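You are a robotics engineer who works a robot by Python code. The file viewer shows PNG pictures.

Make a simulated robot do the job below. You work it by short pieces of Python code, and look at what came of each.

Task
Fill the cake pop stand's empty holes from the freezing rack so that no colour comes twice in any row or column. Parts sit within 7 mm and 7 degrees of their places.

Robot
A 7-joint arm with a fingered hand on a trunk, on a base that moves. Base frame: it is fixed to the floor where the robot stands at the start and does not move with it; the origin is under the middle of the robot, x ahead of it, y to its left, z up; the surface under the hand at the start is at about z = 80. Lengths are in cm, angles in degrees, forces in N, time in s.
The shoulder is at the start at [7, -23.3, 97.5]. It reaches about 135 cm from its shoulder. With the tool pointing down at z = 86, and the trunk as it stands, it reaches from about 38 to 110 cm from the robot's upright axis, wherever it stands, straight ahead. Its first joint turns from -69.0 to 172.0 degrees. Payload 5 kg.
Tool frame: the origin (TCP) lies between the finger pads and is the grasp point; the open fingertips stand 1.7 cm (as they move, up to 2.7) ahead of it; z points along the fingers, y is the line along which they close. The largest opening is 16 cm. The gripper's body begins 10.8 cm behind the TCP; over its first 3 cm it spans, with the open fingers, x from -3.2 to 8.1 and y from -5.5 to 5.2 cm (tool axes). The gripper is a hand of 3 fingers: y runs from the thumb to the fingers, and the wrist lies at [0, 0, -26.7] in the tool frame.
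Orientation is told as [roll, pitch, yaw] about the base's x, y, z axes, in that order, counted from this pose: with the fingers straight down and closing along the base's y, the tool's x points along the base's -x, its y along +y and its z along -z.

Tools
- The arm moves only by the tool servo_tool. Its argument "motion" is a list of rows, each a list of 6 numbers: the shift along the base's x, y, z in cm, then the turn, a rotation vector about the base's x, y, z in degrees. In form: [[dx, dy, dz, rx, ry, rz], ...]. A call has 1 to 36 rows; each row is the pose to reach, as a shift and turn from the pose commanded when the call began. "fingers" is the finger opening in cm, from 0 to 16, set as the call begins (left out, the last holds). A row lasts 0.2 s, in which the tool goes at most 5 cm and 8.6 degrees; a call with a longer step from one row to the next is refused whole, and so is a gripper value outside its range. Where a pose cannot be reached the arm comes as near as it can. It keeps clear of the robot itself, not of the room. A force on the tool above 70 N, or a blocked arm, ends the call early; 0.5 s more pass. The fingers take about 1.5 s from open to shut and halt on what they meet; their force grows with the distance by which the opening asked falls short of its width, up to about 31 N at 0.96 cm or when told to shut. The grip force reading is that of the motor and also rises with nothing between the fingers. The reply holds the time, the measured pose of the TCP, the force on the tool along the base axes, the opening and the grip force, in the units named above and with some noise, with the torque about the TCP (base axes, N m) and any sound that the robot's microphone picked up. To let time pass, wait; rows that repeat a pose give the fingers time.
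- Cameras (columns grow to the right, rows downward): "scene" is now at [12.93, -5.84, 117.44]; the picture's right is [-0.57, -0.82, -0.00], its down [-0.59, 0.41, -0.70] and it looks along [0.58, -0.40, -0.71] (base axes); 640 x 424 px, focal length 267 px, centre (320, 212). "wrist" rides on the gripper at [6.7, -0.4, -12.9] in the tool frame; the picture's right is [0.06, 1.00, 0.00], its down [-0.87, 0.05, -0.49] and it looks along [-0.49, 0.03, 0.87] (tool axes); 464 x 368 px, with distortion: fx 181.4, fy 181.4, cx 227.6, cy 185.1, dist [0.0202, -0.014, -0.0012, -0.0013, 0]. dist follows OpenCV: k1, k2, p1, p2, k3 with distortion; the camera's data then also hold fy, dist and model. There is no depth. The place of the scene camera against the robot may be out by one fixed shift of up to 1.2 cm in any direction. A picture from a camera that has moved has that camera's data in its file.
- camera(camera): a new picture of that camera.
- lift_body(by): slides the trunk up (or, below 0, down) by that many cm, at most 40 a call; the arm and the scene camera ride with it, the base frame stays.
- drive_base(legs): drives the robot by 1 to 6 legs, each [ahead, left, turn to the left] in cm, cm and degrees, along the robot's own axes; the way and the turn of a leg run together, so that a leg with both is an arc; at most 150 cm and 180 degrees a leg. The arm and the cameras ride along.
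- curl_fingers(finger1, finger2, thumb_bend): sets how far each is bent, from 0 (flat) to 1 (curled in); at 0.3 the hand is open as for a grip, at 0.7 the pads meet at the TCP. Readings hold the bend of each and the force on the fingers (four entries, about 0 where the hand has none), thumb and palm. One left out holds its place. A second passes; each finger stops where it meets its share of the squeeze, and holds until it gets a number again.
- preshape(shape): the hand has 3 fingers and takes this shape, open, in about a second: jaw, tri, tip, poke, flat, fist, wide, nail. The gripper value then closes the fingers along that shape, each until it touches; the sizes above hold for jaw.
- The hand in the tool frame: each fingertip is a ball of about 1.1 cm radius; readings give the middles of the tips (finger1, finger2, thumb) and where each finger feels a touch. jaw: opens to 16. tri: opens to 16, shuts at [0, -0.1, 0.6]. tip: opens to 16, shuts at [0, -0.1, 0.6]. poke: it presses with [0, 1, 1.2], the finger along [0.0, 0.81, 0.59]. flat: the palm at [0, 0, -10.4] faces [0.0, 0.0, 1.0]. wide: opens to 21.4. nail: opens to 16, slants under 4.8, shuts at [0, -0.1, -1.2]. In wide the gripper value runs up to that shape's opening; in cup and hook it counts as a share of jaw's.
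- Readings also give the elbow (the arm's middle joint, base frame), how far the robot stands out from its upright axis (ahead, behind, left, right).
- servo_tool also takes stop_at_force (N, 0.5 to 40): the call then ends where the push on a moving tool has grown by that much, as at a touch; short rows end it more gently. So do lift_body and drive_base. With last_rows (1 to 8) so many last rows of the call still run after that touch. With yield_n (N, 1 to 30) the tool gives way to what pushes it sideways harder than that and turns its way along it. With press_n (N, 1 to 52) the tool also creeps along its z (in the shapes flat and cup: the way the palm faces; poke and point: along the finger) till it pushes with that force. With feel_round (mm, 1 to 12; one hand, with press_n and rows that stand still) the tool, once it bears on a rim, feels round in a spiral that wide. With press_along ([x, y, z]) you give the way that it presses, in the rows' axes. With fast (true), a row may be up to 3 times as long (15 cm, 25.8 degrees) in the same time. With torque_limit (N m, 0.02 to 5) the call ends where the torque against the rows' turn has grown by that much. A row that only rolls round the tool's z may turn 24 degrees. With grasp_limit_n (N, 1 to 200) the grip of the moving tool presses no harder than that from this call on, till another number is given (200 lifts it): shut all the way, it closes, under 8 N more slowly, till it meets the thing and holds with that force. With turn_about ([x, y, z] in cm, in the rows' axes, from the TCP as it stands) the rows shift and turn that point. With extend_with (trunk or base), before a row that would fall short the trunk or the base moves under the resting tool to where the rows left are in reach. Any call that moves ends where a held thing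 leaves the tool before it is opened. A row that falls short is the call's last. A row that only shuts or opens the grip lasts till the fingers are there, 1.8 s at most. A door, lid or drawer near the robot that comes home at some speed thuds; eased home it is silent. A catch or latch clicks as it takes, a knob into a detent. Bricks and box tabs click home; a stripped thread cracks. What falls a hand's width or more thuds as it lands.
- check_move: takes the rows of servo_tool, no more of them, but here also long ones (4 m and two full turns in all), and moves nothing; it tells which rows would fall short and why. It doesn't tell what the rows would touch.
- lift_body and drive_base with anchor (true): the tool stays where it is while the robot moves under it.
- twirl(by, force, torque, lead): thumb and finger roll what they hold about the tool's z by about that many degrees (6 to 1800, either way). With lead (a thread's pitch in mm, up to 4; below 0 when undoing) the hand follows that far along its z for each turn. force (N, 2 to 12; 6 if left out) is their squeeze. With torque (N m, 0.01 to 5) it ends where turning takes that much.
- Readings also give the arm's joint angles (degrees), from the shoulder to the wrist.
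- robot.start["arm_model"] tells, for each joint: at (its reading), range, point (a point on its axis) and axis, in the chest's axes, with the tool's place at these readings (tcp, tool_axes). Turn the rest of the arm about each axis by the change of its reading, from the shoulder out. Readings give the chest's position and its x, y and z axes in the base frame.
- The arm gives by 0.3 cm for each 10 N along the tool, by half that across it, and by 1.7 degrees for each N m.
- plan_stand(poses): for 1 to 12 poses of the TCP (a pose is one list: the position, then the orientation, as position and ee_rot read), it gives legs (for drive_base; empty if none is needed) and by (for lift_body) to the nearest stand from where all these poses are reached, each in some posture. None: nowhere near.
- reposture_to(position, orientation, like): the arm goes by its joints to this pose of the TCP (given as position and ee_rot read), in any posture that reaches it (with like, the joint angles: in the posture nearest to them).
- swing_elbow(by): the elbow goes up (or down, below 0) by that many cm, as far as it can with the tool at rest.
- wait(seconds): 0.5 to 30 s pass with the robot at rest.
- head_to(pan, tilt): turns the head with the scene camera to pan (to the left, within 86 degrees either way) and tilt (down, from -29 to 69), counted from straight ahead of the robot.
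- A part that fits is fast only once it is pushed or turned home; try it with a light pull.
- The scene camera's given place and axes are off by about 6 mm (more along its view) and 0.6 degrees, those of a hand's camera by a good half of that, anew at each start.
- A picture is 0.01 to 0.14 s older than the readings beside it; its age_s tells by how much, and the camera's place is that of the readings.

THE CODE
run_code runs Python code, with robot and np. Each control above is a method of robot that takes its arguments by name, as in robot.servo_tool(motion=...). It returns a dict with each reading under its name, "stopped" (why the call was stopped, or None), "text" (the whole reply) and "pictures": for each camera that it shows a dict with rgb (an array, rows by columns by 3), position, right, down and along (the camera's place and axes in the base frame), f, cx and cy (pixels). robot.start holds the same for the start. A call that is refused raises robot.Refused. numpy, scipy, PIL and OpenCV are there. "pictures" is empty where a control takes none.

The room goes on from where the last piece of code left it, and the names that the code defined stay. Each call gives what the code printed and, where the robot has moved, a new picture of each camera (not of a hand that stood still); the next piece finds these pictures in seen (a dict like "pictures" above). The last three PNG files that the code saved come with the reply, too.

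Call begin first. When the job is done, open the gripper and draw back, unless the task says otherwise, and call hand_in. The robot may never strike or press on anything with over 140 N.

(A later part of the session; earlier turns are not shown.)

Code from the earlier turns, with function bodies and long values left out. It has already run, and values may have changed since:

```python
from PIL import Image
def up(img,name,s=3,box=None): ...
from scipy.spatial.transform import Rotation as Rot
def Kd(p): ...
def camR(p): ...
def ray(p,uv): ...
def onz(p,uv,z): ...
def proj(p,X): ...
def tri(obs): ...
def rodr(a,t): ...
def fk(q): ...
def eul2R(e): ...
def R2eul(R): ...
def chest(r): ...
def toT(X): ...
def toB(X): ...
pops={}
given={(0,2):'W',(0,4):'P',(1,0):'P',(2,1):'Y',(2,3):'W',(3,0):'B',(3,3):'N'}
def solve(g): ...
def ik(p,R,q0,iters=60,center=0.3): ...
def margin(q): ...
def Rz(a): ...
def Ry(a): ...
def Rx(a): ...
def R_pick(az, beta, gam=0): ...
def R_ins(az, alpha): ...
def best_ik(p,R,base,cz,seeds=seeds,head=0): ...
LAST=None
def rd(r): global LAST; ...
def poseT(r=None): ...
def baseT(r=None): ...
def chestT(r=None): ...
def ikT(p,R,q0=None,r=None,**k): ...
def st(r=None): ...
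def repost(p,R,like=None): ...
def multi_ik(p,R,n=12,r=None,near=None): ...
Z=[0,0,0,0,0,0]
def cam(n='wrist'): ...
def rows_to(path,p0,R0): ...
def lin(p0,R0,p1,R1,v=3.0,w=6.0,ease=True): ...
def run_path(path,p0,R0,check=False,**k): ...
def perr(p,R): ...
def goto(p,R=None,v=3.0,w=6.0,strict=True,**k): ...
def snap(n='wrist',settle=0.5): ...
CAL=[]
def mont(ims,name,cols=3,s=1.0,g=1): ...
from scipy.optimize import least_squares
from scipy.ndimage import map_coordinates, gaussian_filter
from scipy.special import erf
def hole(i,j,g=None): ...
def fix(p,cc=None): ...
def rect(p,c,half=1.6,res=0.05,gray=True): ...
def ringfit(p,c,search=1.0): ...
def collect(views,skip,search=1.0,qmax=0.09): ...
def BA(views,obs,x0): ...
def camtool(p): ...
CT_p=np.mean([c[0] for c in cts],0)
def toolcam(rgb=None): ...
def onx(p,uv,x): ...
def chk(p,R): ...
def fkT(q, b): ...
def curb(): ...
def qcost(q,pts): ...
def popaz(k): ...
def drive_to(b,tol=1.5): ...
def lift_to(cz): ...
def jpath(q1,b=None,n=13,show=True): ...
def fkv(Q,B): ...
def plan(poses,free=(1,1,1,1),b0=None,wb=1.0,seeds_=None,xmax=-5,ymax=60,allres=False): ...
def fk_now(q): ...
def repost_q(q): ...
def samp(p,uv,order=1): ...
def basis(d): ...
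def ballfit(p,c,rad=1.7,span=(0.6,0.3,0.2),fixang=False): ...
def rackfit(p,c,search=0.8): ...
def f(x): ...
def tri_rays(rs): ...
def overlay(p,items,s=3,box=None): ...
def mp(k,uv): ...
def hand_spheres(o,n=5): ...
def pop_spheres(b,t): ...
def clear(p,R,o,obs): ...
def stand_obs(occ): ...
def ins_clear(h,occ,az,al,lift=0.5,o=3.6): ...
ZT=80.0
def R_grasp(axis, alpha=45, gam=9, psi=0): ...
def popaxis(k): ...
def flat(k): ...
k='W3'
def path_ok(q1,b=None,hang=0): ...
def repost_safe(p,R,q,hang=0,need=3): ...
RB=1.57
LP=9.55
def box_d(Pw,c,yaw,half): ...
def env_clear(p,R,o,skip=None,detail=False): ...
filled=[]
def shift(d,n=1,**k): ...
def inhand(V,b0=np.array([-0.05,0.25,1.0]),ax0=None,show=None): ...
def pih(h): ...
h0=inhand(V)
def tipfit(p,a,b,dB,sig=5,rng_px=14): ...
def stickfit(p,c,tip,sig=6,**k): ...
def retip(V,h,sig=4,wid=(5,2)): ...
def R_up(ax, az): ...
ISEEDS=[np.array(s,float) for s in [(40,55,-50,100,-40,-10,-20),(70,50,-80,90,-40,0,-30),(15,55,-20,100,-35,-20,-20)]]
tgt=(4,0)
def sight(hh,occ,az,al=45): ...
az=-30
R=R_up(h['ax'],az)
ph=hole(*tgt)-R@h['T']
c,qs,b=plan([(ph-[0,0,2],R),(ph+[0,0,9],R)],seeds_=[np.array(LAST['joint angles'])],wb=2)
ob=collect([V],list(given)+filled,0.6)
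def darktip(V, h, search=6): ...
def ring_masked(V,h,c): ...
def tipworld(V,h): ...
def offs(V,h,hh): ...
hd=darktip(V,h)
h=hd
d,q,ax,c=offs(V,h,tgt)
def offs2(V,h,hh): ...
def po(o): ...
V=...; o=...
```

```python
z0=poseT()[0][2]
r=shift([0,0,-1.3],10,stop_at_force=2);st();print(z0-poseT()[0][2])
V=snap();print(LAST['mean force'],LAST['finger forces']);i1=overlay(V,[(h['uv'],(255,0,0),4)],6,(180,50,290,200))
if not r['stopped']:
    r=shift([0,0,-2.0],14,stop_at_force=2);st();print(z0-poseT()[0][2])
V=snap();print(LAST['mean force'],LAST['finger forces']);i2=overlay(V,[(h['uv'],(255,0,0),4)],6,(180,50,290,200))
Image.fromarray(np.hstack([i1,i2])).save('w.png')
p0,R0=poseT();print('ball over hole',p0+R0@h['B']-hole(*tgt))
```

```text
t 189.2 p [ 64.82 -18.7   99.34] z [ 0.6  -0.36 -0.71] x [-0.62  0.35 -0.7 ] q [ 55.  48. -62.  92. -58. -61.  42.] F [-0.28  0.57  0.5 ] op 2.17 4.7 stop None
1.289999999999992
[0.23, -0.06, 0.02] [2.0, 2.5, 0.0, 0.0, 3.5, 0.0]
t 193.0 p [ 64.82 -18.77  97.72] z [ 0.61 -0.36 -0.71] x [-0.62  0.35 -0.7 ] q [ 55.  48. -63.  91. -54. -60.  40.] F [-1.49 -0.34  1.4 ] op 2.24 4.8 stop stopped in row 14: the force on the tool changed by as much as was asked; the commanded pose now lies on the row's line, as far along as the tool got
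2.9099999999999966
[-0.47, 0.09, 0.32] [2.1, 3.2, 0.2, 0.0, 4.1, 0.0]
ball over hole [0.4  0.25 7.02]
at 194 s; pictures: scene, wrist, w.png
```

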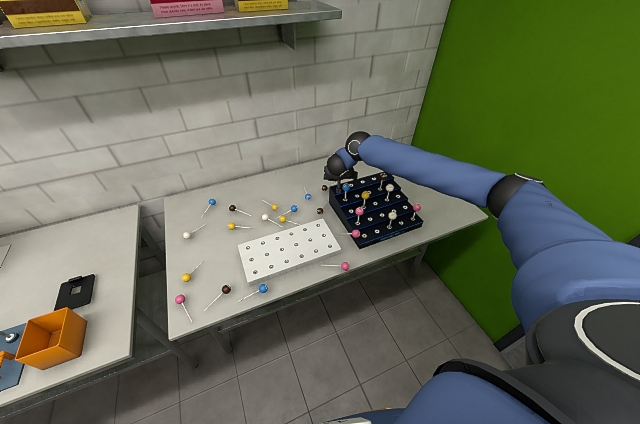

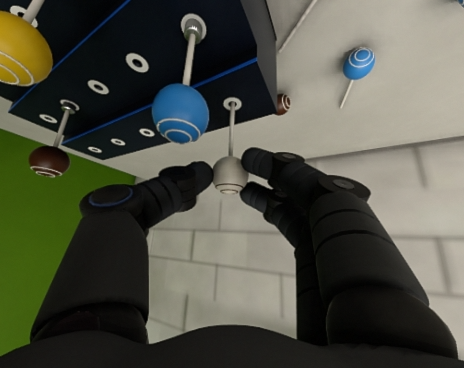

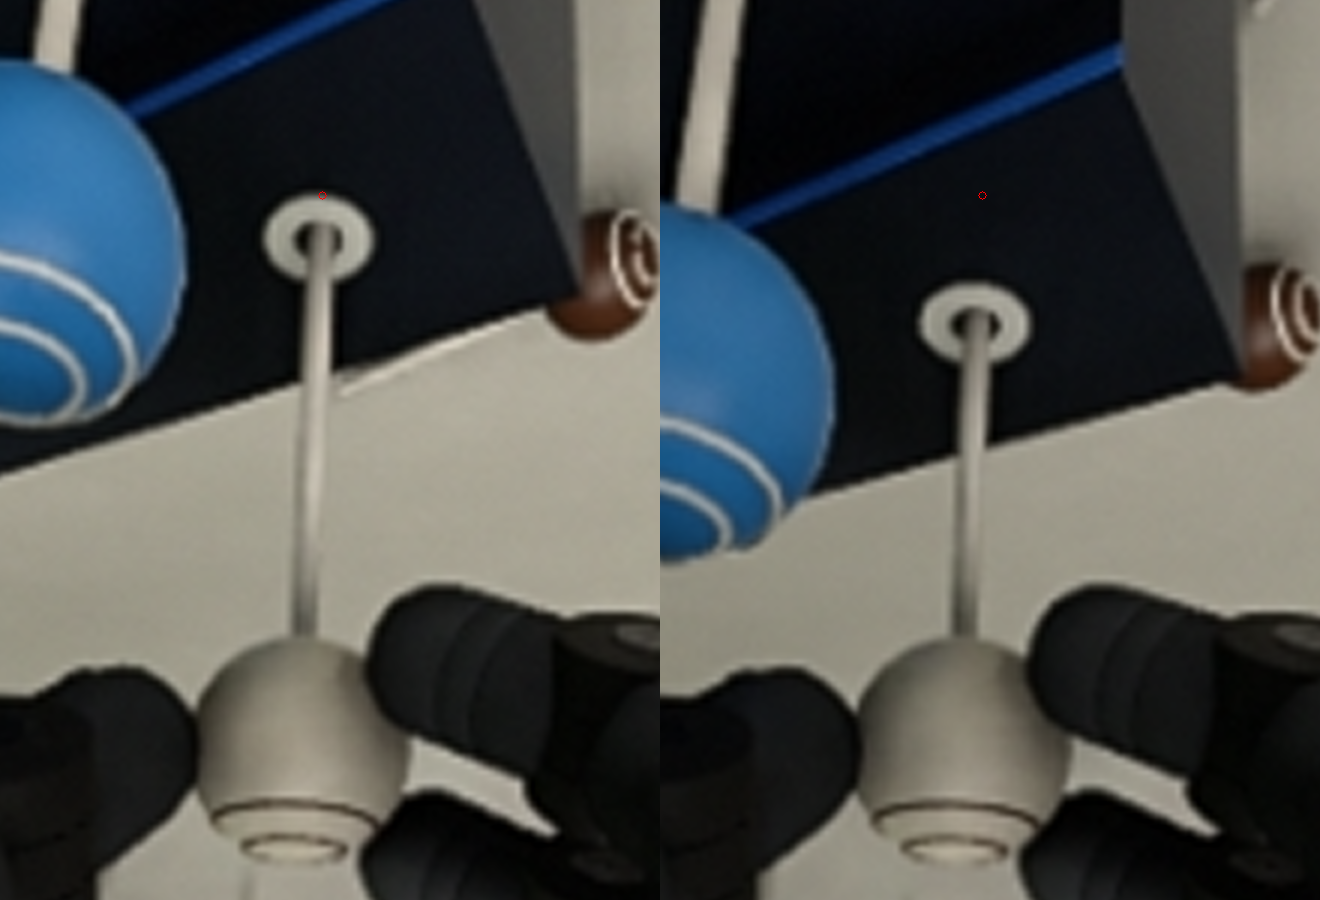

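```python
def mf(s=0.6):
    rd(robot.wait(seconds=s));return toT(LAST['mean force'])
for i in range(4):
    r=shift([0,0,-0.15],2,stop_at_force=3);F=mf();print(F,z0-poseT()[0][2],LAST['finger forces'],r['stopped'])
    if F[2]>1.2: break
V=snap();up(V['rgb'],'w.png',6,(180,50,290,200))
```

```text
[-0.58  0.13  2.83] 3.009999999999991 [2.5, 4.2, 0.0, 0.0, 5.8, 0.0] None
at 196 s; pictures: scene, wrist, w.png
```

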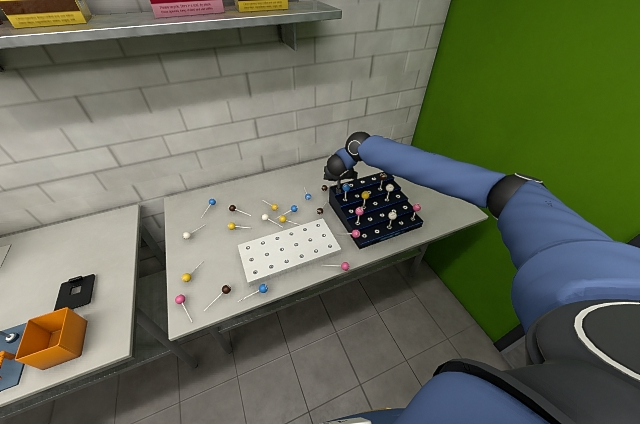

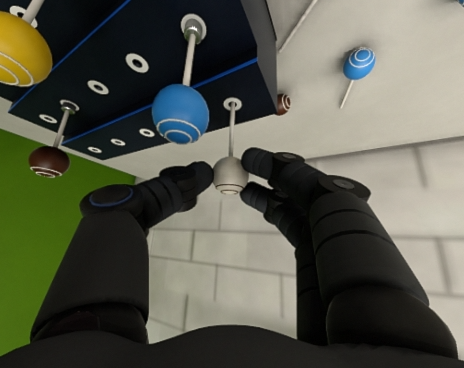

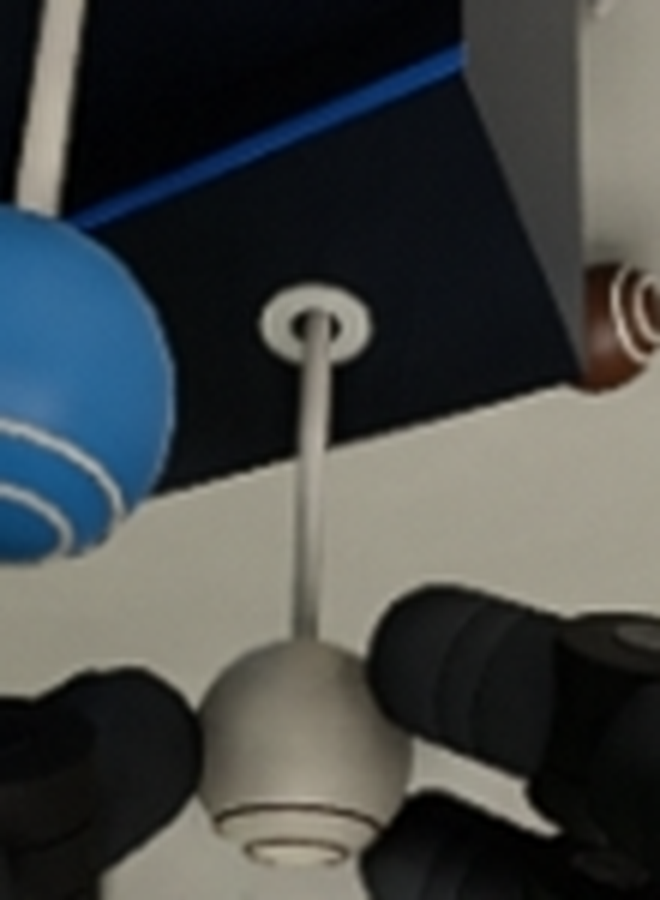

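```python
shift([0,0,0.15],1)
r=rd(robot.servo_tool(motion=[Z]*4,fingers=3.3));st();print(r['finger forces'])
V=snap();i1=overlay(V,[],5,(170,50,300,220))
p0,R0=poseT()
goto(p0-R0[:,2]*3+[0,0,0.5],v=0.7,stop_at_force=4);V1=snap();i2=overlay(V1,[],5,(170,50,300,220))
goto(p0-R0[:,2]*6+[0,0,5],fingers=5.5);V2=snap();st()
filled.append(tgt);del pops[k]
goto(poseT()[0]+[0,-8,2],R_ins(25,35));V3=snap()
def upright(views,hh,b0=None):
    rs=[]
    for V in views:
        pf=fix(V);c=hole(*hh)+[0,0,7.05];uv=proj(pf,c)
        if not(10<uv[0]<454 and 10<uv[1]<300): continue
        bf=ballfit(pf,c,RB,span=(0.6,0.3,0.2))
        if bf and bf['n']>25: rs.append((pf['position'],bf['d']))
    if len(rs)<2: return None
    X,e=tri_rays(rs);return X-hole(*hh),np.round(e,2)
print(upright([V1,V2,V3],tgt),upright([V1,V2,V3],(3,0)))
for hh in given: print(hh,upright(CAL,hh))
Image.fromarray(np.hstack([i1,i2])).save('w.png')
```

```text
t 197.5 p [ 64.68 -18.78  97.74] z [ 0.61 -0.35 -0.71] x [-0.62  0.35 -0.7 ] q [ 55.  48. -63.  91. -54. -60.  40.] F [-0.43 -0.85  0.3 ] op 3.19 0.0 stop None
[0.0, 0.0, 0.0, 0.0, 0.1, 0.0]
t 202.3 p [ 61.31 -16.8  106.99] z [ 0.6  -0.36 -0.71] x [-0.62  0.35 -0.7 ] q [ 56.  47. -55.  99. -81. -63.  59.] F [-0.07 -0.49  0.7 ] op 5.4 0.0 stop None
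(array([0.22, 0.11, 6.94]), array([0.07, 0.03, 0.09])) (array([-0.06,  0.12,  7.01]), array([0.07, 0.06, 0.12]))
(0, 2) (array([0.05, 0.05, 6.96]), array([0.02, 0.02]))
(0, 4) None
(1, 0) (array([-0.19, -0.16,  7.44]), array([0.03, 0.04, 0.11, 0.14, 0.25, 0.52, 0.12]))
(2, 1) (array([-0.07, -0.01,  7.1 ]), array([0.17, 0.07, 0.05, 0.1 , 0.05, 0.1 , 0.02]))
(2, 3) (array([-0.03,  0.03,  7.06]), array([0.06, 0.03, 0.05, 0.11, 0.06, 0.06]))
(3, 0) (array([-0.08,  0.01,  6.98]), array([0.14, 0.04, 0.17, 0.08, 0.08, 0.1 , 0.14, 0.02]))
(3, 3) (array([-0.14,  0.12,  7.08]), array([0.11, 0.18, 0.28, 0.22, 0.11, 0.13, 0.18, 0.04]))
at 206 s; pictures: scene, wrist, w.png
```

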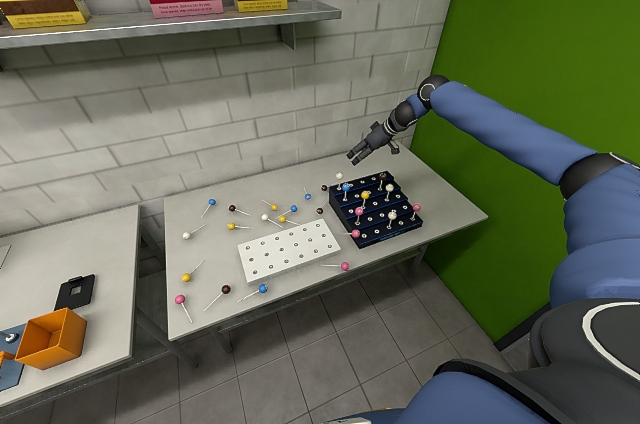

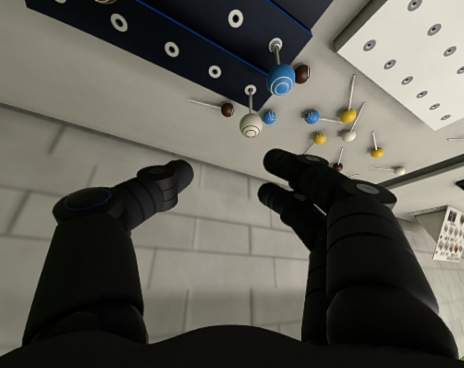

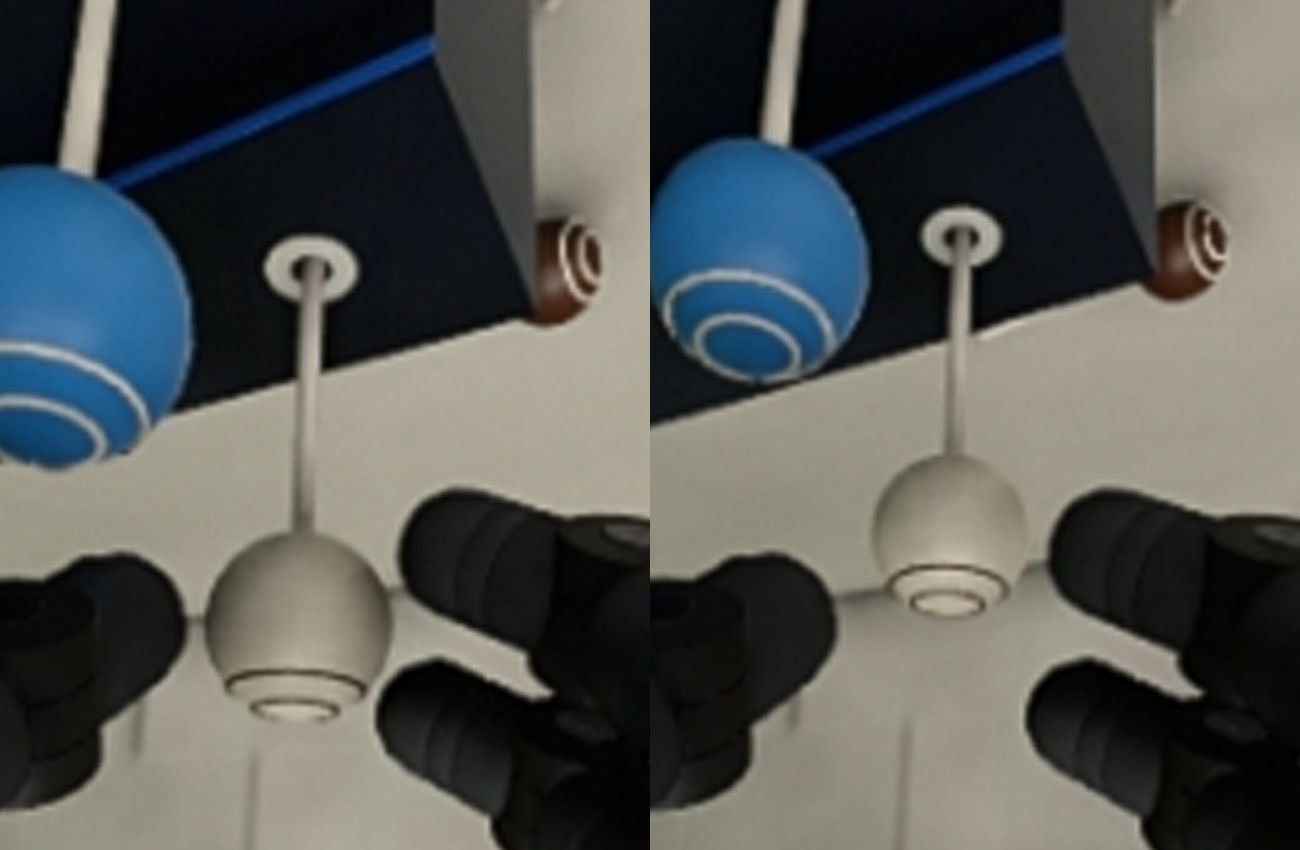

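```python
BH=7.0
_hs=hand_spheres
def hand_spheres(o,n=5):
    s=(o-3.4)/2
    nails=[(x+dx,2.75+s+0.35,1.9,0.12) for x in (1.5,-1.5) for dx in (-0.6,0.6)]+[(dx,-2.9-s-0.35,1.8,0.12) for dx in (-0.6,0.6)]
    return np.vstack([_hs(o,n),nails])
OG=4.0
def grasp_pose(ball,R,o=OG,floor=None,zmin=0.6):
    floor=ZT if floor is None else floor
    low=min(((hand_spheres(oo)[:,:3]@R.T)[:,2]-hand_spheres(oo)[:,3]).min() for oo in (o,2.1))
    bt=np.array([-0.1,0.3,zmin]);p=ball-R@bt;need=floor-0.03-(p[2]+low)
    if need>0: bt[2]+=need/(-R[2,2])
    return ball-R@bt,bt
def rate(k,al=45,gam=9,psi=0,o=OG):
    R=R_grasp(popaxis(k),al,gam,psi);p,bt=grasp_pose(pops[k]['ball'],R,o)
    c=min(env_clear(p+[0,0,dz],R,o,k) for dz in (0,1.5,3,6));return c,bt[2]
for k in pops:
    out=[]
    for al,gam in [(45,7),(50,6),(55,5),(65,3)]:
        (c,w),bz=rate(k,al,gam);out.append('%.1f %s z%.2f'%(c,w,bz))
    print(k,'%d'%popaz(k),' | '.join(out))
for gam in (3,5,7,9,11): print(gam,rate('Y2',45,gam)[1],rate('Y2',55,gam)[1])
```

```text
B1 140 4.8 N1 z1.23 | 4.8 N1 z1.15 | 4.7 N1 z1.06 | 4.6 N1 z0.86
N1 -132 6.0 Y1 z1.23 | 5.8 Y1 z1.15 | 5.7 Y1 z1.06 | 5.5 Y1 z0.86
W1 -58 9.2 B1 z1.23 | 9.2 B1 z1.15 | 9.1 B1 z1.06 | 9.1 B1 z0.86
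Y1 -113 3.3 N1 z1.23 | 3.5 N1 z1.15 | 3.7 N1 z1.06 | 4.1 N1 z0.86
W2 -143 0.8 Y2 z1.23 | 0.8 Y2 z1.15 | 0.8 Y2 z1.06 | 0.8 Y2 z0.86
Y2 24 0.4 W2 z1.23 | 0.5 W2 z1.15 | 0.6 W2 z1.06 | 0.8 W2 z0.86
Y3 -129 -0.3 W2 z1.23 | -0.3 W2 z1.15 | -0.3 W2 z1.06 | -0.3 W2 z0.86
B2 100 2.0 upr z1.23 | 3.9 Y2 z1.15 | 3.8 Y2 z1.06 | 3.7 Y2 z0.86
B3 -4 1.9 B2 z1.23 | 2.4 B2 z1.15 | 2.4 stand z1.06 | 2.4 stand z0.86
N3 -42 0.6 rack z1.23 | 0.9 rack z1.15 | 1.1 rack z1.06 | 1.6 rack z0.86
Y4 -46 1.8 P1 z1.23 | 2.1 P1 z1.15 | 2.4 P1 z1.06 | 2.8 P1 z0.86
P1 -161 2.1 Y4 z1.23 | 2.6 Y4 z1.15 | 3.0 Y4 z1.06 | 3.7 Y4 z0.86
N4 117 1.5 rack z1.23 | 2.0 rack z1.15 | 2.4 B4 z1.06 | 2.3 B4 z0.86
B4 94 -1.4 rack z1.23 | -1.4 rack z1.15 | -1.4 rack z1.06 | -1.4 rack z0.86
P3 59 2.7 rack z1.23 | 2.6 rack z1.15 | 2.4 rack z1.06 | 2.0 rack z0.86
N2 -73 2.4 stand z1.23 | 2.2 stand z1.15 | 2.0 stand z1.06 | 1.8 stand z0.86
P2 34 -1.7 upr z0.60 | -2.0 upr z0.60 | -2.0 upr z0.60 | -1.9 stand z0.60
3 1.4316753400174542 1.1479688926910343
5 1.3335126628153682 1.0598595155432116
7 1.232366759912758 0.9690269034693123
9 1.1280077770868602 1.0727952197520694
11 1.2418840054871811 1.2160561995284571
at 206 s; pictures: none, as the robot has not moved
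```

```python
def conf_clear(q,b,hang=None):
    pp,RR,pts=fkT(q,b);H=hand_spheres(5,2);Pw=pp+H[:,:3]@RR.T;rr=H[:,3]
    if hang is not None: Pw=np.vstack([Pw,pp+RR@hang]);rr=np.r_[rr,0.3]
    A=np.vstack([pts[3]+(pts[4]-pts[3])*t for t in np.linspace(0,1,6)]+[pts[5]]+[pts[1]+(pts[3]-pts[1])*t for t in (0.5,0.75)])
    Pw=np.vstack([Pw,A]);rr=np.r_[rr,np.full(len(A),6.5)]
    d=[box_d(Pw,np.array([53.5,-31.2,80]),1,np.array([15.5,15.5,19.3]))-rr,        # stand with pops
       box_d(Pw,np.array([68,-12,40]),0,np.array([38,70,44.]))-rr,                 # table with lying things
       box_d(Pw,np.array([68,162,50]),0,np.array([38,96,47.]))-rr,                 # neighbour table with things
       box_d(Pw,np.array([100,0,165]),0,np.array([14,200,22.]))-rr,                # shelf
       Pw[:,1]+92-rr,103-Pw[:,0]-rr]
    return min(x.min() for x in d)
def path_ok(q1,b=None,hang=None):
    b=curb() if b is None else b;qa=np.array(LAST['joint angles']);hang=hang if np.ndim(hang) else None
    return min(conf_clear(qa+(q1-qa)*s,b,hang) for s in np.linspace(0,1,21))
def move_base(b,hang=None):
    cb=curb();q=np.array(LAST['joint angles']);b=np.array(b,float)
    if b[3]>cb[3]: lift_to(b[3]);cb=curb()
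    m=np.r_[b[:2],cb[2:]];e=np.r_[b[:3],cb[3]]
    w=min(min(conf_clear(q,cb+(m-cb)*s,hang),conf_clear(q,m+(e-m)*s,hang)) for s in np.linspace(0,1,15));assert w>2.5,('drive sweep',w)
    drive_to(b,tol=3)
    if b[3]<cb[3]-2:
        assert conf_clear(q,np.r_[curb()[:3],b[3]],hang)>2.5,'lower trunk'
        lift_to(b[3])
def sgoto(p,R=None,**k):
    R=poseT()[1] if R is None else R
    t=chk(p,R)
    if not t.startswith('every row'): raise RuntimeError(t)
    return goto(p,R,**k)
def best_grasp(k,al,psi=0,o=OG,floor=None):
    best=None
    for gam in range(-4,16):
        R=R_grasp(popaxis(k),al,gam,psi);p,bt=grasp_pose(pops[k]['ball'],R,o,floor);c=bt[2]+0.004*abs(gam)
        if best is None or c<best[0]: best=(c,R,p,bt)
    return best[1:]
def locate(k,span=(0.9,0.4,0.2)):
    V=snap();pf=fix(V);bf=ballfit(pf,pops[k]['ball'],RB,span=span)
    B=pf['position']+bf['d']*(ZT+RB-pf['position'][2])/bf['d'][2];Rest=np.sin(bf['ang'])*np.linalg.norm(B-pf['position'])
    sf=stickfit(pf,B,pops[k]['tip']+B-pops[k]['ball'],wid=(9,3));T=pf['position']+sf['v']*(ZT+0.2-pf['position'][2])/sf['v'][2]
    print('locate',k,B,'moved',B-pops[k]['ball'],'R %.2f L %.2f n %d %d'%(Rest,np.linalg.norm(T-B),bf['n'],sf['inl']))
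    im=overlay(V,[(bf['E'],(255,0,0),1),(sf['pts'],(0,0,255),1),(sf['uv'],(255,0,0),4)],3,(140,40,320,220))
    Image.fromarray(im).save('loc.png')
    assert 1.38<Rest<1.72 and bf['n']>=25 and sf['inl']>=15 and abs(np.linalg.norm(T-B)-LP)<0.8
    pops[k]=dict(ball=B,tip=T);flat(k);return im
def approach(k,al=45,psi=0,up_=16,wb=1.0,**kw):
    R,pg,bt=best_grasp(k,al,psi)
    c,qs,b=plan([(pg,R),(pg+[0,0,up_],R)],wb=wb,**kw);print('plan %.2f'%c,np.round(qs[0]),np.round(b),'margin %d'%min(margin(q) for q in qs),'clear',env_clear(pg,R,OG,k))
    return R,pg,qs,b
def go_pick(k,al=45,psi=0,up_=16,**kw):
    R,pg,qs,b=approach(k,al,psi,up_,**kw)
    move_base(b)
    repost_safe(pg+[0,0,up_],R,qs[1],need=2)
    sgoto(pg-R[:,2]*3+[0,0,4],R,fingers=5.5)
    return locate(k)
def grab(k,al=45,psi=0,o=OG,need=0.2):
    global HH
    R,pg,bt=best_grasp(k,al,psi,o);cl=min(env_clear(pg+[0,0,dz],R,o,k) for dz in (0,1.5,3));print('clear',cl,'bt',bt);assert cl[0]>need
    sgoto(pg+[0,0,3.0],R,fingers=o+0.15)
    goto(pg+[0,0,0.8],R,v=1.0,stop_at_force=3.5)
    V=snap();pf=fix(V);bf=ballfit(pf,pops[k]['ball'],RB,span=(0.4,0.2));B=pf['position']+bf['d']*(ZT+RB-pf['position'][2])/bf['d'][2]
    p0,R0=poseT();d=(B-R0@bt)-p0;print('fine',d,bf['n']);assert np.hypot(*d[:2])<0.6
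    shift([d[0],d[1],0],1)
    left=1.2
    while left>0.05:
        z0=poseT()[0][2];r=shift([0,0,-left],int(left/0.1)+1,stop_at_force=2.5)
        if not r['stopped'] or r.get('touch') or max(r['finger forces'])>0.5: break
        left-=max(0.1,z0-poseT()[0][2])
    dz=poseT()[0][2]-pg[2];print('touch at %.2f'%dz,r.get('touch'),r['finger forces']);assert dz<0.4
    shift([0,0,0.06],1)
    return close_on(bt,R.T@popaxis(k))
def close_on(bt,ax0):
    global HH
    r=rd(robot.servo_tool(motion=[Z]*3,fingers=0,grasp_limit_n=6));V=snap();r=LAST
    print('grip',r['opening'],r['finger forces'],r.get('touch'))
    ff=r['finger forces'];assert min(ff[0],ff[1],ff[4])>0.7 and 1.7<r['opening']<2.6
    HH=inhand(V,b0=np.array([-0.15,0.45,min(bt[2],1.0)]),ax0=ax0);pih(HH);p0,R0=poseT();print('heights',(p0+R0@HH['T'])[2],(p0+R0@HH['B'])[2])
    Image.fromarray(HH['im']).save('grip.png')
    return HH
def lift_pop(k,z=None):
    shift([0,0,2],4);p0,R0=poseT();sgoto(p0+[0,0,12] if z is None else [p0[0],p0[1],z],R0)
    ff=LAST['finger forces'];assert min(ff[0],ff[1],ff[4])>0.5,ff
    del pops[k]
sgoto([56,-8,113],R_ins(20,35));st()
k='B2';go_pick(k,47);st()
```

```text
t 207.9 p [ 55.89  -8.23 113.13] z [ 0.54  0.19 -0.82] x [-0.77 -0.29 -0.57] q [ 60.  57. -54. 107. -70. -24.  13.] F [ 0.21 -0.78  0.3 ] op 5.38 0.1 stop None
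plan 0.24 [  73.   33. -103.   54.  -48.   34.  103.] [-24.  26.  -1. 146.] margin 29 clear (np.float64(2.256081701837651), 'upr')
locate B2 [69.21  1.69 81.57] moved [0.1  0.08 0.02] R 1.50 L 9.65 n 56 30
t 214.8 p [68.61 -0.79 88.83] z [ 0.01  0.58 -0.81] x [-0.25  0.79  0.56] q [  76.   35. -100.   58.  -52.   32.  102.] F [ 0.14 -0.43 -0.2 ] op 5.38 0.0 stop None
at 215 s; pictures: scene, wrist, loc.png
```

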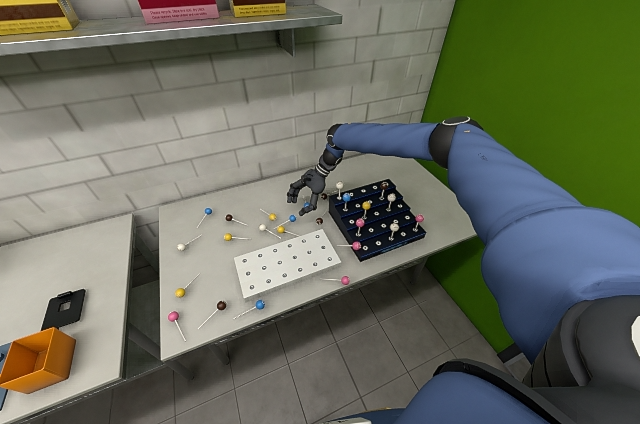

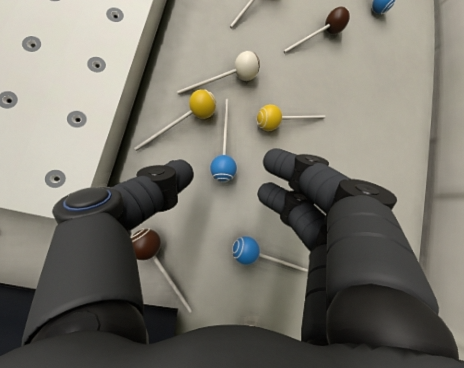

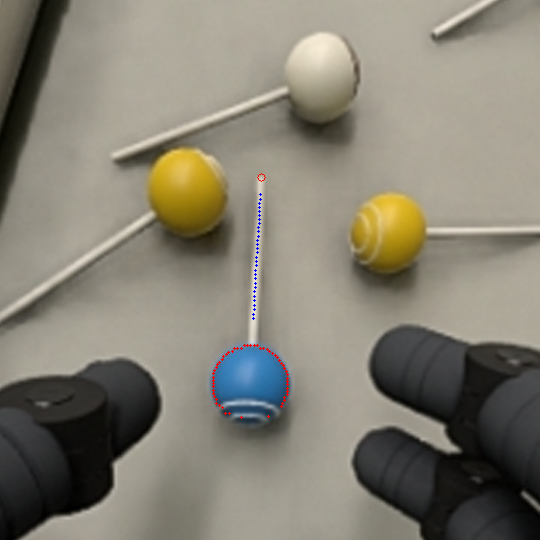

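```python
def arm_clear(p,R):
    q,e=ikT(p,R,center=0);c,C=chestT();pp,RR,pts,_=fk(q);pts=c+pts@C.T
    A=np.vstack([pts[3]+(pts[4]-pts[3])*t for t in np.linspace(0,1,10)]+[(pts[4]+pts[5])/2,pts[5]]);ob=stand_obs(list(given)+filled)
    return (np.linalg.norm(A[:,None]-ob[None,:,:3],axis=2)-5.5-ob[None,:,3]).min()
for al in (47,52,55):
    R,pg,bt=best_grasp(k,al);print(al,arm_clear(pg,R),env_clear(pg,R,OG,k))
grab(k,53);lift_pop(k,110);st()
```

```text
47 1.8850577387459728 (np.float64(2.3831889224081273), 'upr')
52 3.9322687201597333 (np.float64(3.687741303884282), 'Y2')
55 5.279391056455392 (np.float64(3.6277302050583318), 'Y2')
clear (np.float64(3.675050630759576), 'Y2') bt [-0.1   0.3   0.98]
fine [ 0.18 -0.32 -0.89] 55
touch at 0.10 [None, None, [-0.71, -3.57, 1.95]] [0.0, 0.0, 0.0, 0.1, 1.2, 0.1]
grip 2.33 [2.1, 2.0, 0.0, 0.0, 4.3, 0.0] [[1.02, 1.56, 0.82], [-0.96, 1.51, 0.85], [-0.02, -1.26, 0.74]]
B [0.02 0.54 1.06] T [7.75 0.23 6.66] uv [232.52  67.14] al 54.1 R 1.50 nb 47 inl 30 g 7.0
heights 80.42123174613161 81.72466579165317
t 231.2 p [ 68.99   0.97 110.15] z [ 0.03  0.49 -0.87] x [-0.24  0.85  0.47] q [ 90.  38. -96.  72. -66.  25. 112.] F [ 0.35 -0.5  -0.1 ] op 2.33 5.2 stop None
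at 231 s; pictures: scene, wrist, grip.png
```

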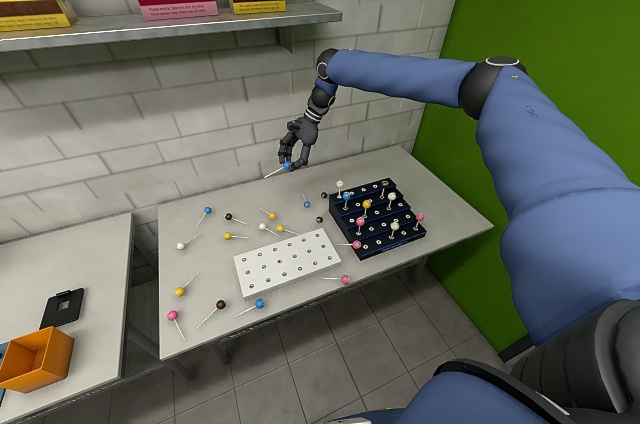

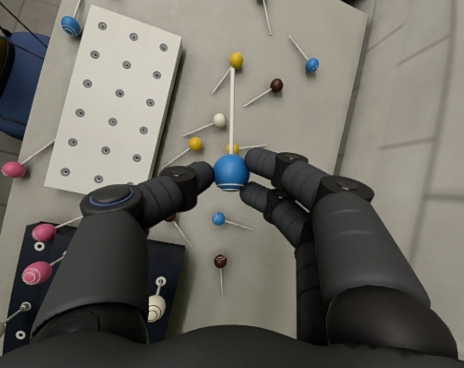

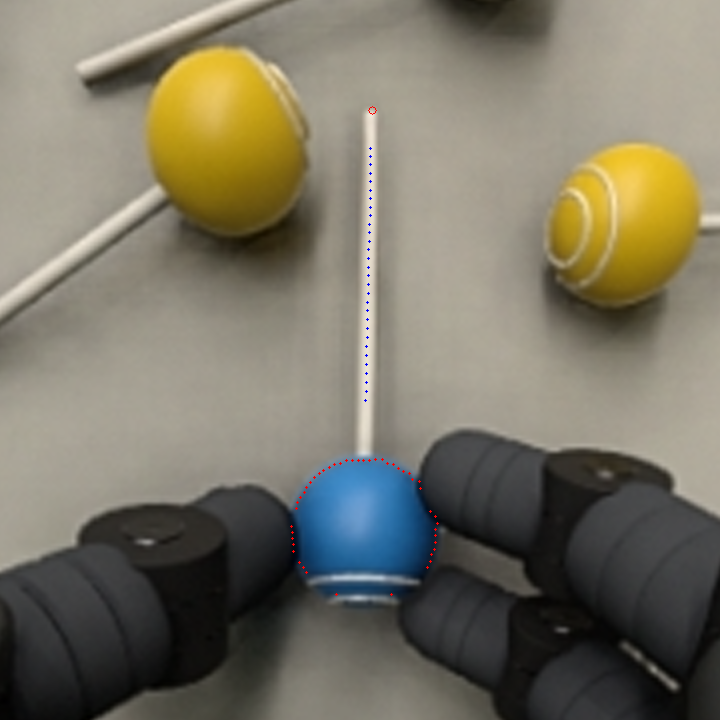

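```python
def choose_az(hh,h,o=3.3,rng_=(-50,95),show=True):
    occ=list(given)+filled;ob=stand_obs(occ);res=[]
    for az in range(rng_[0],rng_[1]+1,5):
        R=R_up(h['ax'],az);p=hole(*hh)+[0,0,BH]-R@h['B']
        c=min(clear(p+d,R,o,ob) for d in [np.zeros(3),np.array([0,0,1.5]),np.array([0,0,3.]),-R[:,2]*1.5,-R[:,2]*3])
        s=9
        for dz in (0.5,1.8):
            cpos=hole(*hh)+[0,0,dz]-R@h['T']+R@CT_p
            for t_ in (hole(*hh),hole(*hh)+[0,0,dz]):
                v=t_-cpos;L=np.linalg.norm(v);v/=L;t=np.clip((ob[:,:3]-cpos)@v,0,L)
                s=min(s,(np.linalg.norm(cpos+t[:,None]*v-ob[:,:3],axis=1)-ob[:,3]).min())
        res.append((2*min(c,1.3)+min(s,1.1)-abs(az-25)*0.002,az,c,s))
    b=max(res);print('az %d clear %.2f sight %.2f'%b[1:]);return b[1],b[2]
def go_insert(hh,az=None):
    global HH
    h=HH
    if az is None:
        az,c=choose_az(hh,h);assert c>0.3
    R=R_up(h['ax'],az);ph=hole(*hh)-R@h['T'];high=np.r_[ph[:2],113.];mid=np.array([60,-2,112.])
    c,qs,b=plan([(ph-[0,0,2],R),(high,R)],seeds_=ISEEDS,wb=1.5);print('plan %.2f'%c,np.round(qs[0]),np.round(b),'margin %d'%min(margin(q) for q in qs))
    if poseT()[0][2]<108: sgoto(np.r_[poseT()[0][:2],109])
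    move_base(b,h['T'])
    for mid in ([60,-4,112.],[64,-8,113.],[68,-10,114.],[72,-12,114.]):
        q,e=ikT(np.array(mid),R,q0=qs[1],center=0.05)
        if e<0.2 and margin(q)>10: break
    repost_safe(np.array(mid),R,q,hang=h['T'],need=2.5)
    sgoto(high,R);sgoto(ph+[0,0,5],R);goto(ph+[0,0,1.9],R,v=1.5)
    return align(hh)
def align(hh):
    global HH
    h=HH;V=snap();hd=darktip(V,h)
    if hd is None:
        up(V['rgb'],'w.png',4,(140,20,330,220));raise RuntimeError('tip not found')
    print('tip px change',hd['uv']-h['uv'],'wd %.1f'%hd['wd']);h=HH=hd
    o=offs2(V,h,hh);po(o);ims_=[overlay(V,[(h['uv'],(255,0,0),3),(o['uv'],(0,255,0),3)],7,(200,30,270,130))]
    assert o['q']<0.15 and np.hypot(*o['d'][:2])<0.9
    # straighten the stick about its tip
    rv=np.degrees(np.cross(o['ax'],[0,0,-1.]));p0,R0=poseT()
    if np.linalg.norm(rv)>0.7:
        dR=Rot.from_rotvec(np.radians(rv)).as_matrix();t=R0@h['T'];d=t-dR@t+[o['d'][0],o['d'][1],0]
        rd(robot.servo_tool(motion=[[float(x) for x in np.r_[toB(d),toB(rv)]*s] for s in (0.5,1)]))
    else: shift([o['d'][0],o['d'][1],0],2)
    V=snap();o=offs2(V,h,hh);po(o)
    shift([o['d'][0],o['d'][1],o['d'][2]+0.5],3)
    for it in range(4):
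        V=snap();o=offs2(V,h,hh);po(o)
        if np.hypot(*o['d'][:2])<0.05: break
        shift([o['d'][0]*0.8,o['d'][1]*0.8,0],1)
    ims_.append(overlay(V,[(h['uv'],(255,0,0),3),(o['uv'],(0,255,0),3)],7,(200,30,270,130)))
    Image.fromarray(np.hstack(ims_)).save('al.png')
    assert o['q']<0.15 and np.hypot(*o['d'][:2])<0.09
    return o
def push(hh,o):
    gap=-o['d'][2];z0=poseT()[0][2];done=0
    for it in range(8):
        left=gap+2.75-done
        if left<0.05: break
        step=min(left,gap+0.8) if it==0 else left
        r=shift([0,0,-step],int(step/0.14)+1,stop_at_force=2.5);F=mf(0.5);done=z0-poseT()[0][2]
        print('depth %.2f'%(done-gap),F,bool(r['stopped']))
        if F[2]>1.0 or (r['stopped'] and done-gap>2.25): break
    V=snap();Image.fromarray(overlay(V,[(HH['uv'],(255,0,0),3)],4,(160,40,310,220))).save('in.png')
    return done-gap
def release(hh):
    shift([0,0,0.1],1)
    r=rd(robot.servo_tool(motion=[Z]*4,fingers=3.3));assert r['opening']>2.9
    p0,R0=poseT()
    goto(p0-R0[:,2]*3+[0,0,0.5],v=0.7,stop_at_force=4);V1=snap()
    goto(p0-R0[:,2]*6+[0,0,5]);V2=snap()
    filled.append(hh)
    p1=poseT()[0];sgoto([p1[0],p1[1]+5,max(p1[2],106)+3],fingers=5.5);V3=snap()
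    print('stands',hh,upright([V1,V2,V3],hh))
    Image.fromarray(np.hstack([overlay(V,[],3,(130,20,330,220)) for V in (V1,V3)])).save('out.png')
tgt=(4,1);o=go_insert(tgt);st()
```

```text
az 25 clear 1.47 sight 5.07
plan 0.07 [ 30.  63. -40.  89. -31.  -4. -23.] [-25.  27.  -1. 148.] margin 42
refused it found no way there; nothing moved
tip px change [2.35 1.37] wd 3.5
d [-0.02 -0.18 -1.85] q 0.05 ax [ 0.01  0.03 -1.  ] n 1 x [ 0.06  0.02 -0.1   0.03  0.01 -0.06]
d [-0.03 -0.01 -1.89] q 0.05 ax [ 0.  0. -1.] n 0 x [ 0.02  0.02  0.03  0.02 -0.03  0.01]
d [ 0.02 -0.04 -0.53] q 0.05 ax [ 0. -0. -1.] n 1 x [ 0.01 -0.04 -0.01  0.06  0.   -0.13]
t 245.9 p [ 64.77 -25.62 100.87] z [ 0.73  0.33 -0.6 ] x [-0.55 -0.24 -0.8 ] q [ 32.  63. -39.  94. -34.  -8. -22.] F [ 0.06 -0.92 -1.4 ] op 2.03 6.0 stop None
at 246 s; pictures: scene, wrist, al.png
```

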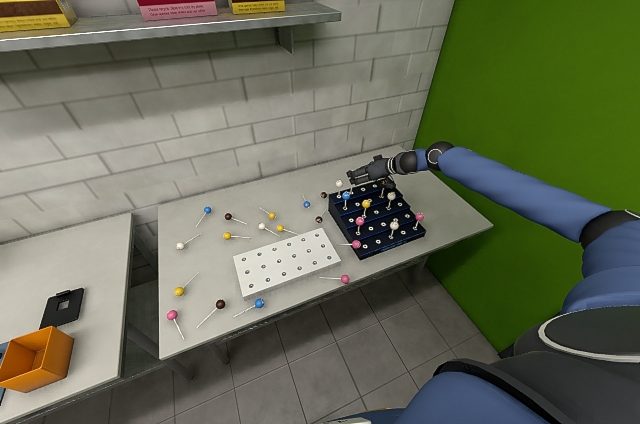

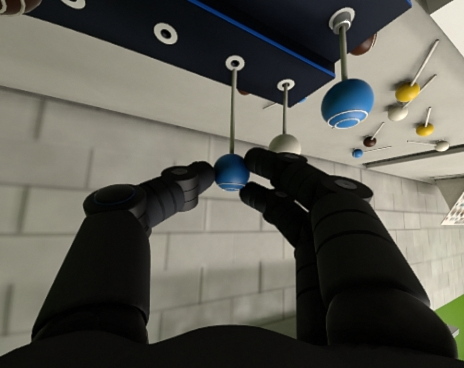

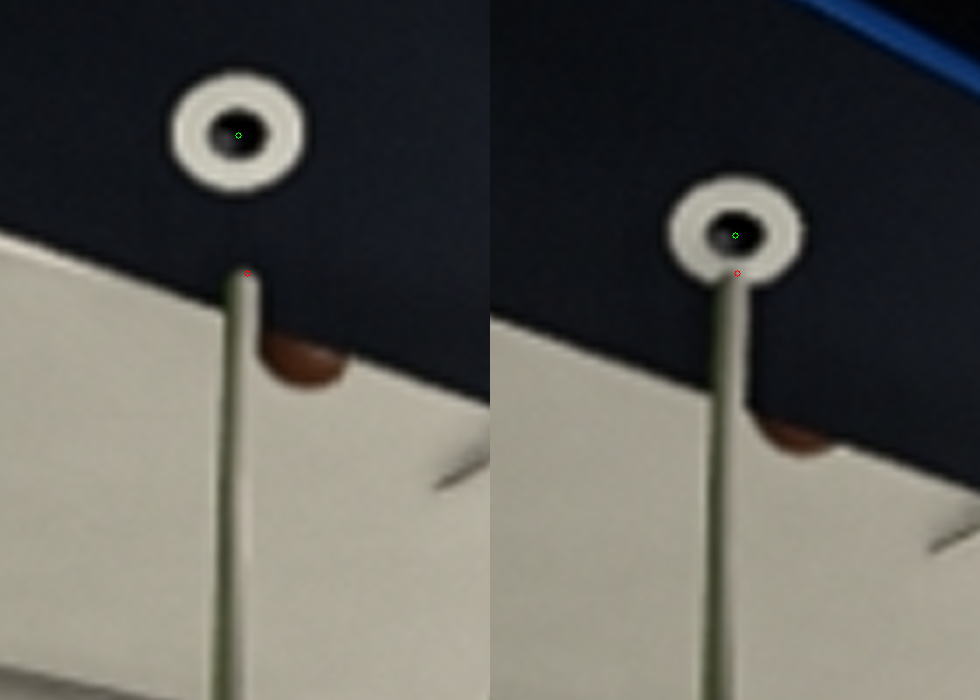

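```python
def stick_center(V,h,s0=-11,s1=-2.0):
    tc=toolcam();uT=proj(tc,h['T']);uB=proj(tc,h['T']-h['ax']*1.5);e=(uT-uB)/np.linalg.norm(uT-uB);n=np.array([-e[1],e[0]])
    img=V['rgb'].astype(float)[...,1];s=np.arange(s0,s1,0.5);t=np.arange(-5.5,5.51,0.125)
    G=uT+s[:,None,None]*e+t[None,:,None]*n;I=map_coordinates(img,[G[...,1],G[...,0]],order=3);cs=[]
    for row in I:
        bl,br=row[:8].mean(),row[-8:].mean()
        if max(bl,br)>50 or row.max()<70: continue
        def edge(r,bg):
            i=np.argmax(r>bg+18)
            for _ in range(3):
                lv=r[min(i+9,len(r)-1)];th=bg+0.5*(max(lv,bg+30)-bg);i=max(1,int(np.argmax(r>th)))
            return i-(r[i]-th)/(r[i]-r[i-1]+1e-9)
        l=t[0]+0.125*edge(row,bl);r_=t[-1]-0.125*edge(row[::-1],br)
        if 3<r_-l<5.6: cs.append(((l+r_)/2,r_-l))
    if len(cs)<2: return None
    c,wd=np.median(cs,0);return uT+c*n,wd,len(cs)
def set_tip(h,uT):
    tc=toolcam();o=tc['position'];v=ray(tc,uT);Bc=h['B'];m=(Bc-o)@v;h2=LP**2-(np.linalg.norm(Bc-o)**2-m*m);T=o+v*(m+np.sqrt(max(h2,0)));ax=(T-Bc)/np.linalg.norm(T-Bc)
    out=dict(h);out.update(T=T,ax=ax,uv=uT,alpha=np.degrees(np.arccos(ax[2])));return out
_darktip=darktip
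def darktip(V,h):
    hd=_darktip(V,h)
    if hd is None: return None
    sc=stick_center(V,hd)
    if sc: hd=set_tip(hd,sc[0]);hd['wd']=sc[1]
    return hd
V=snap();sc=stick_center(V,HH,-14,-2);print(sc,HH['uv'])
HH=set_tip(HH,sc[0])
for it in range(3):
    o=offs2(V,HH,tgt);po(o)
    if np.hypot(*o['d'][:2])<0.04: break
    shift([o['d'][0]*0.8,o['d'][1]*0.8,0],1);V=snap()
dep=push(tgt,o)
if dep>2.2: release(tgt)
```

```text
(array([234.51,  68.5 ]), np.float64(4.164305949259424), 24) [234.87  68.51]
d [-0.   -0.01 -0.53] q 0.05 ax [ 0. -0. -1.] n 1 x [ 0.01 -0.04 -0.02  0.05  0.01 -0.12]
depth 0.76 [0.   0.37 0.05] False
depth 2.63 [-0.65  0.5   0.59] True
stands (4, 1) (array([-0.23, -0.08,  7.02]), array([0.03, 0.06, 0.03]))
at 262 s; pictures: scene, wrist, in.png, out.png
```

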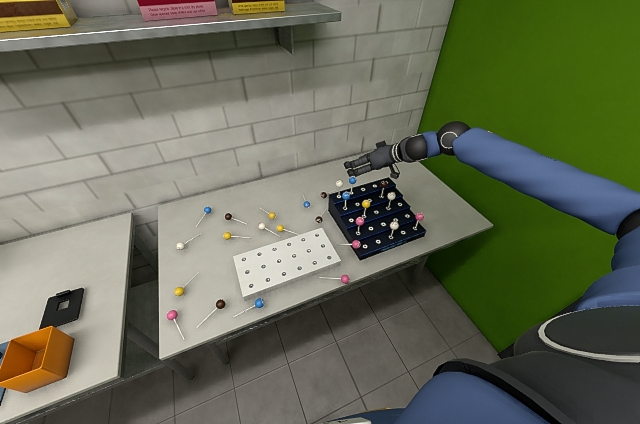

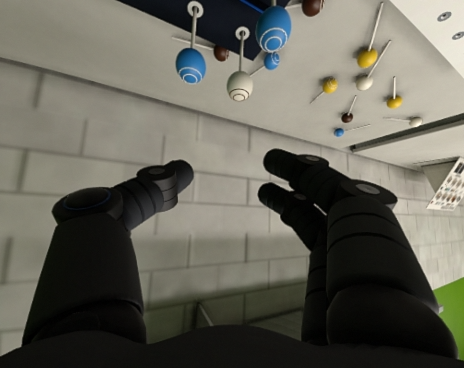

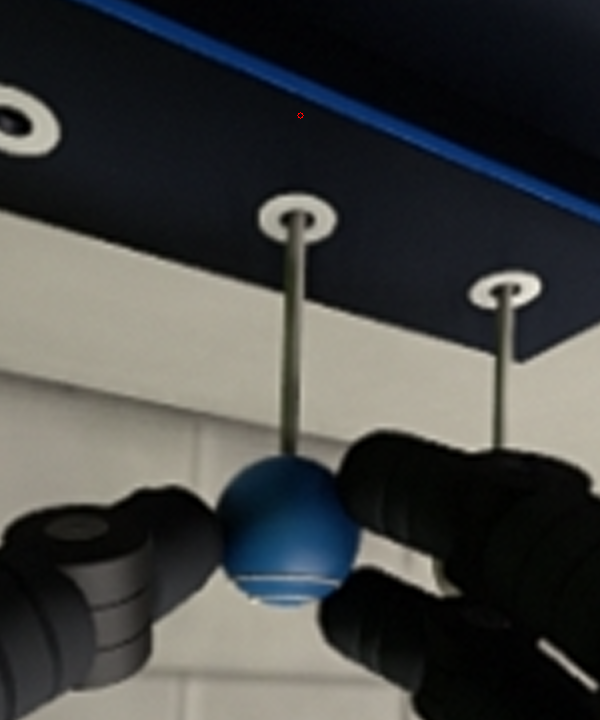

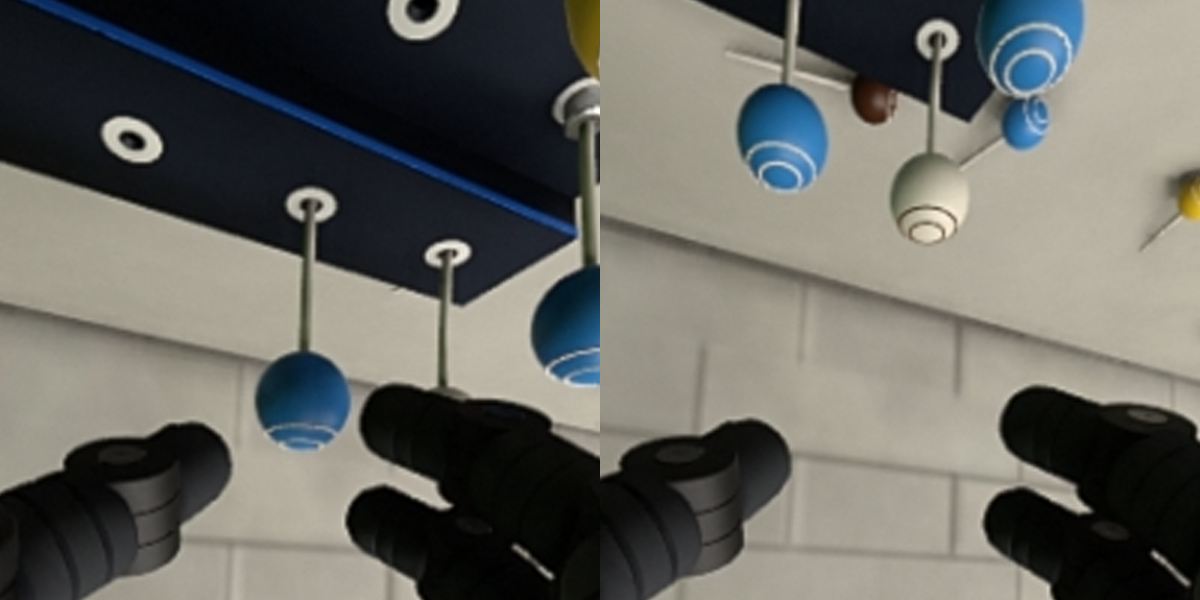

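```python
def leave():
    p0,R0=poseT();sgoto([p0[0],p0[1],max(p0[2],111)],R0);sgoto([58,-6,112],R_ins(25,35))
leave();k='N4';go_pick(k,46);grab(k,46);lift_pop(k);st()
```

```text
plan 0.23 [ 64.  28. -96.  89. -48.   6. 113.] [-26.  28.  -1. 149.] margin 29 clear (np.float64(1.3946362843828555), 'rack')
locate N4 [39.65 36.6  81.57] moved [-0.6   0.17  0.02] R 1.47 L 9.67 n 56 30
clear (np.float64(1.7817054701025856), 'rack') bt [-0.1   0.3   1.08]
fine [ 0.08  0.11 -0.82] 52
touch at 0.04 [None, None, [-0.71, -3.7, 1.75]] [0.0, 0.0, 0.0, 0.0, 0.7, 0.1]
grip 2.42 [2.0, 1.3, 0.1, 0.0, 3.3, 0.1] [[0.88, 1.4, 0.84], [-0.95, 1.46, 0.81], [-0.02, -1.36, 0.67]]
B [0.05 0.43 1.09] T [6.81 0.29 7.84] uv [232.11  79.59] al 45.1 R 1.33 nb 44 inl 30 g 5.5
heights 80.25466872783495 81.78278498266842
t 284.2 p [39.61 35.8  96.68] z [-0.17  0.57 -0.8 ] x [-0.49  0.66  0.58] q [ 71.  31. -88. 101. -57.   6. 122.] F [ 0.42 -0.43 -0.2 ] op 2.27 6.1 stop None
at 284 s; pictures: scene, wrist, loc.png, grip.png
```

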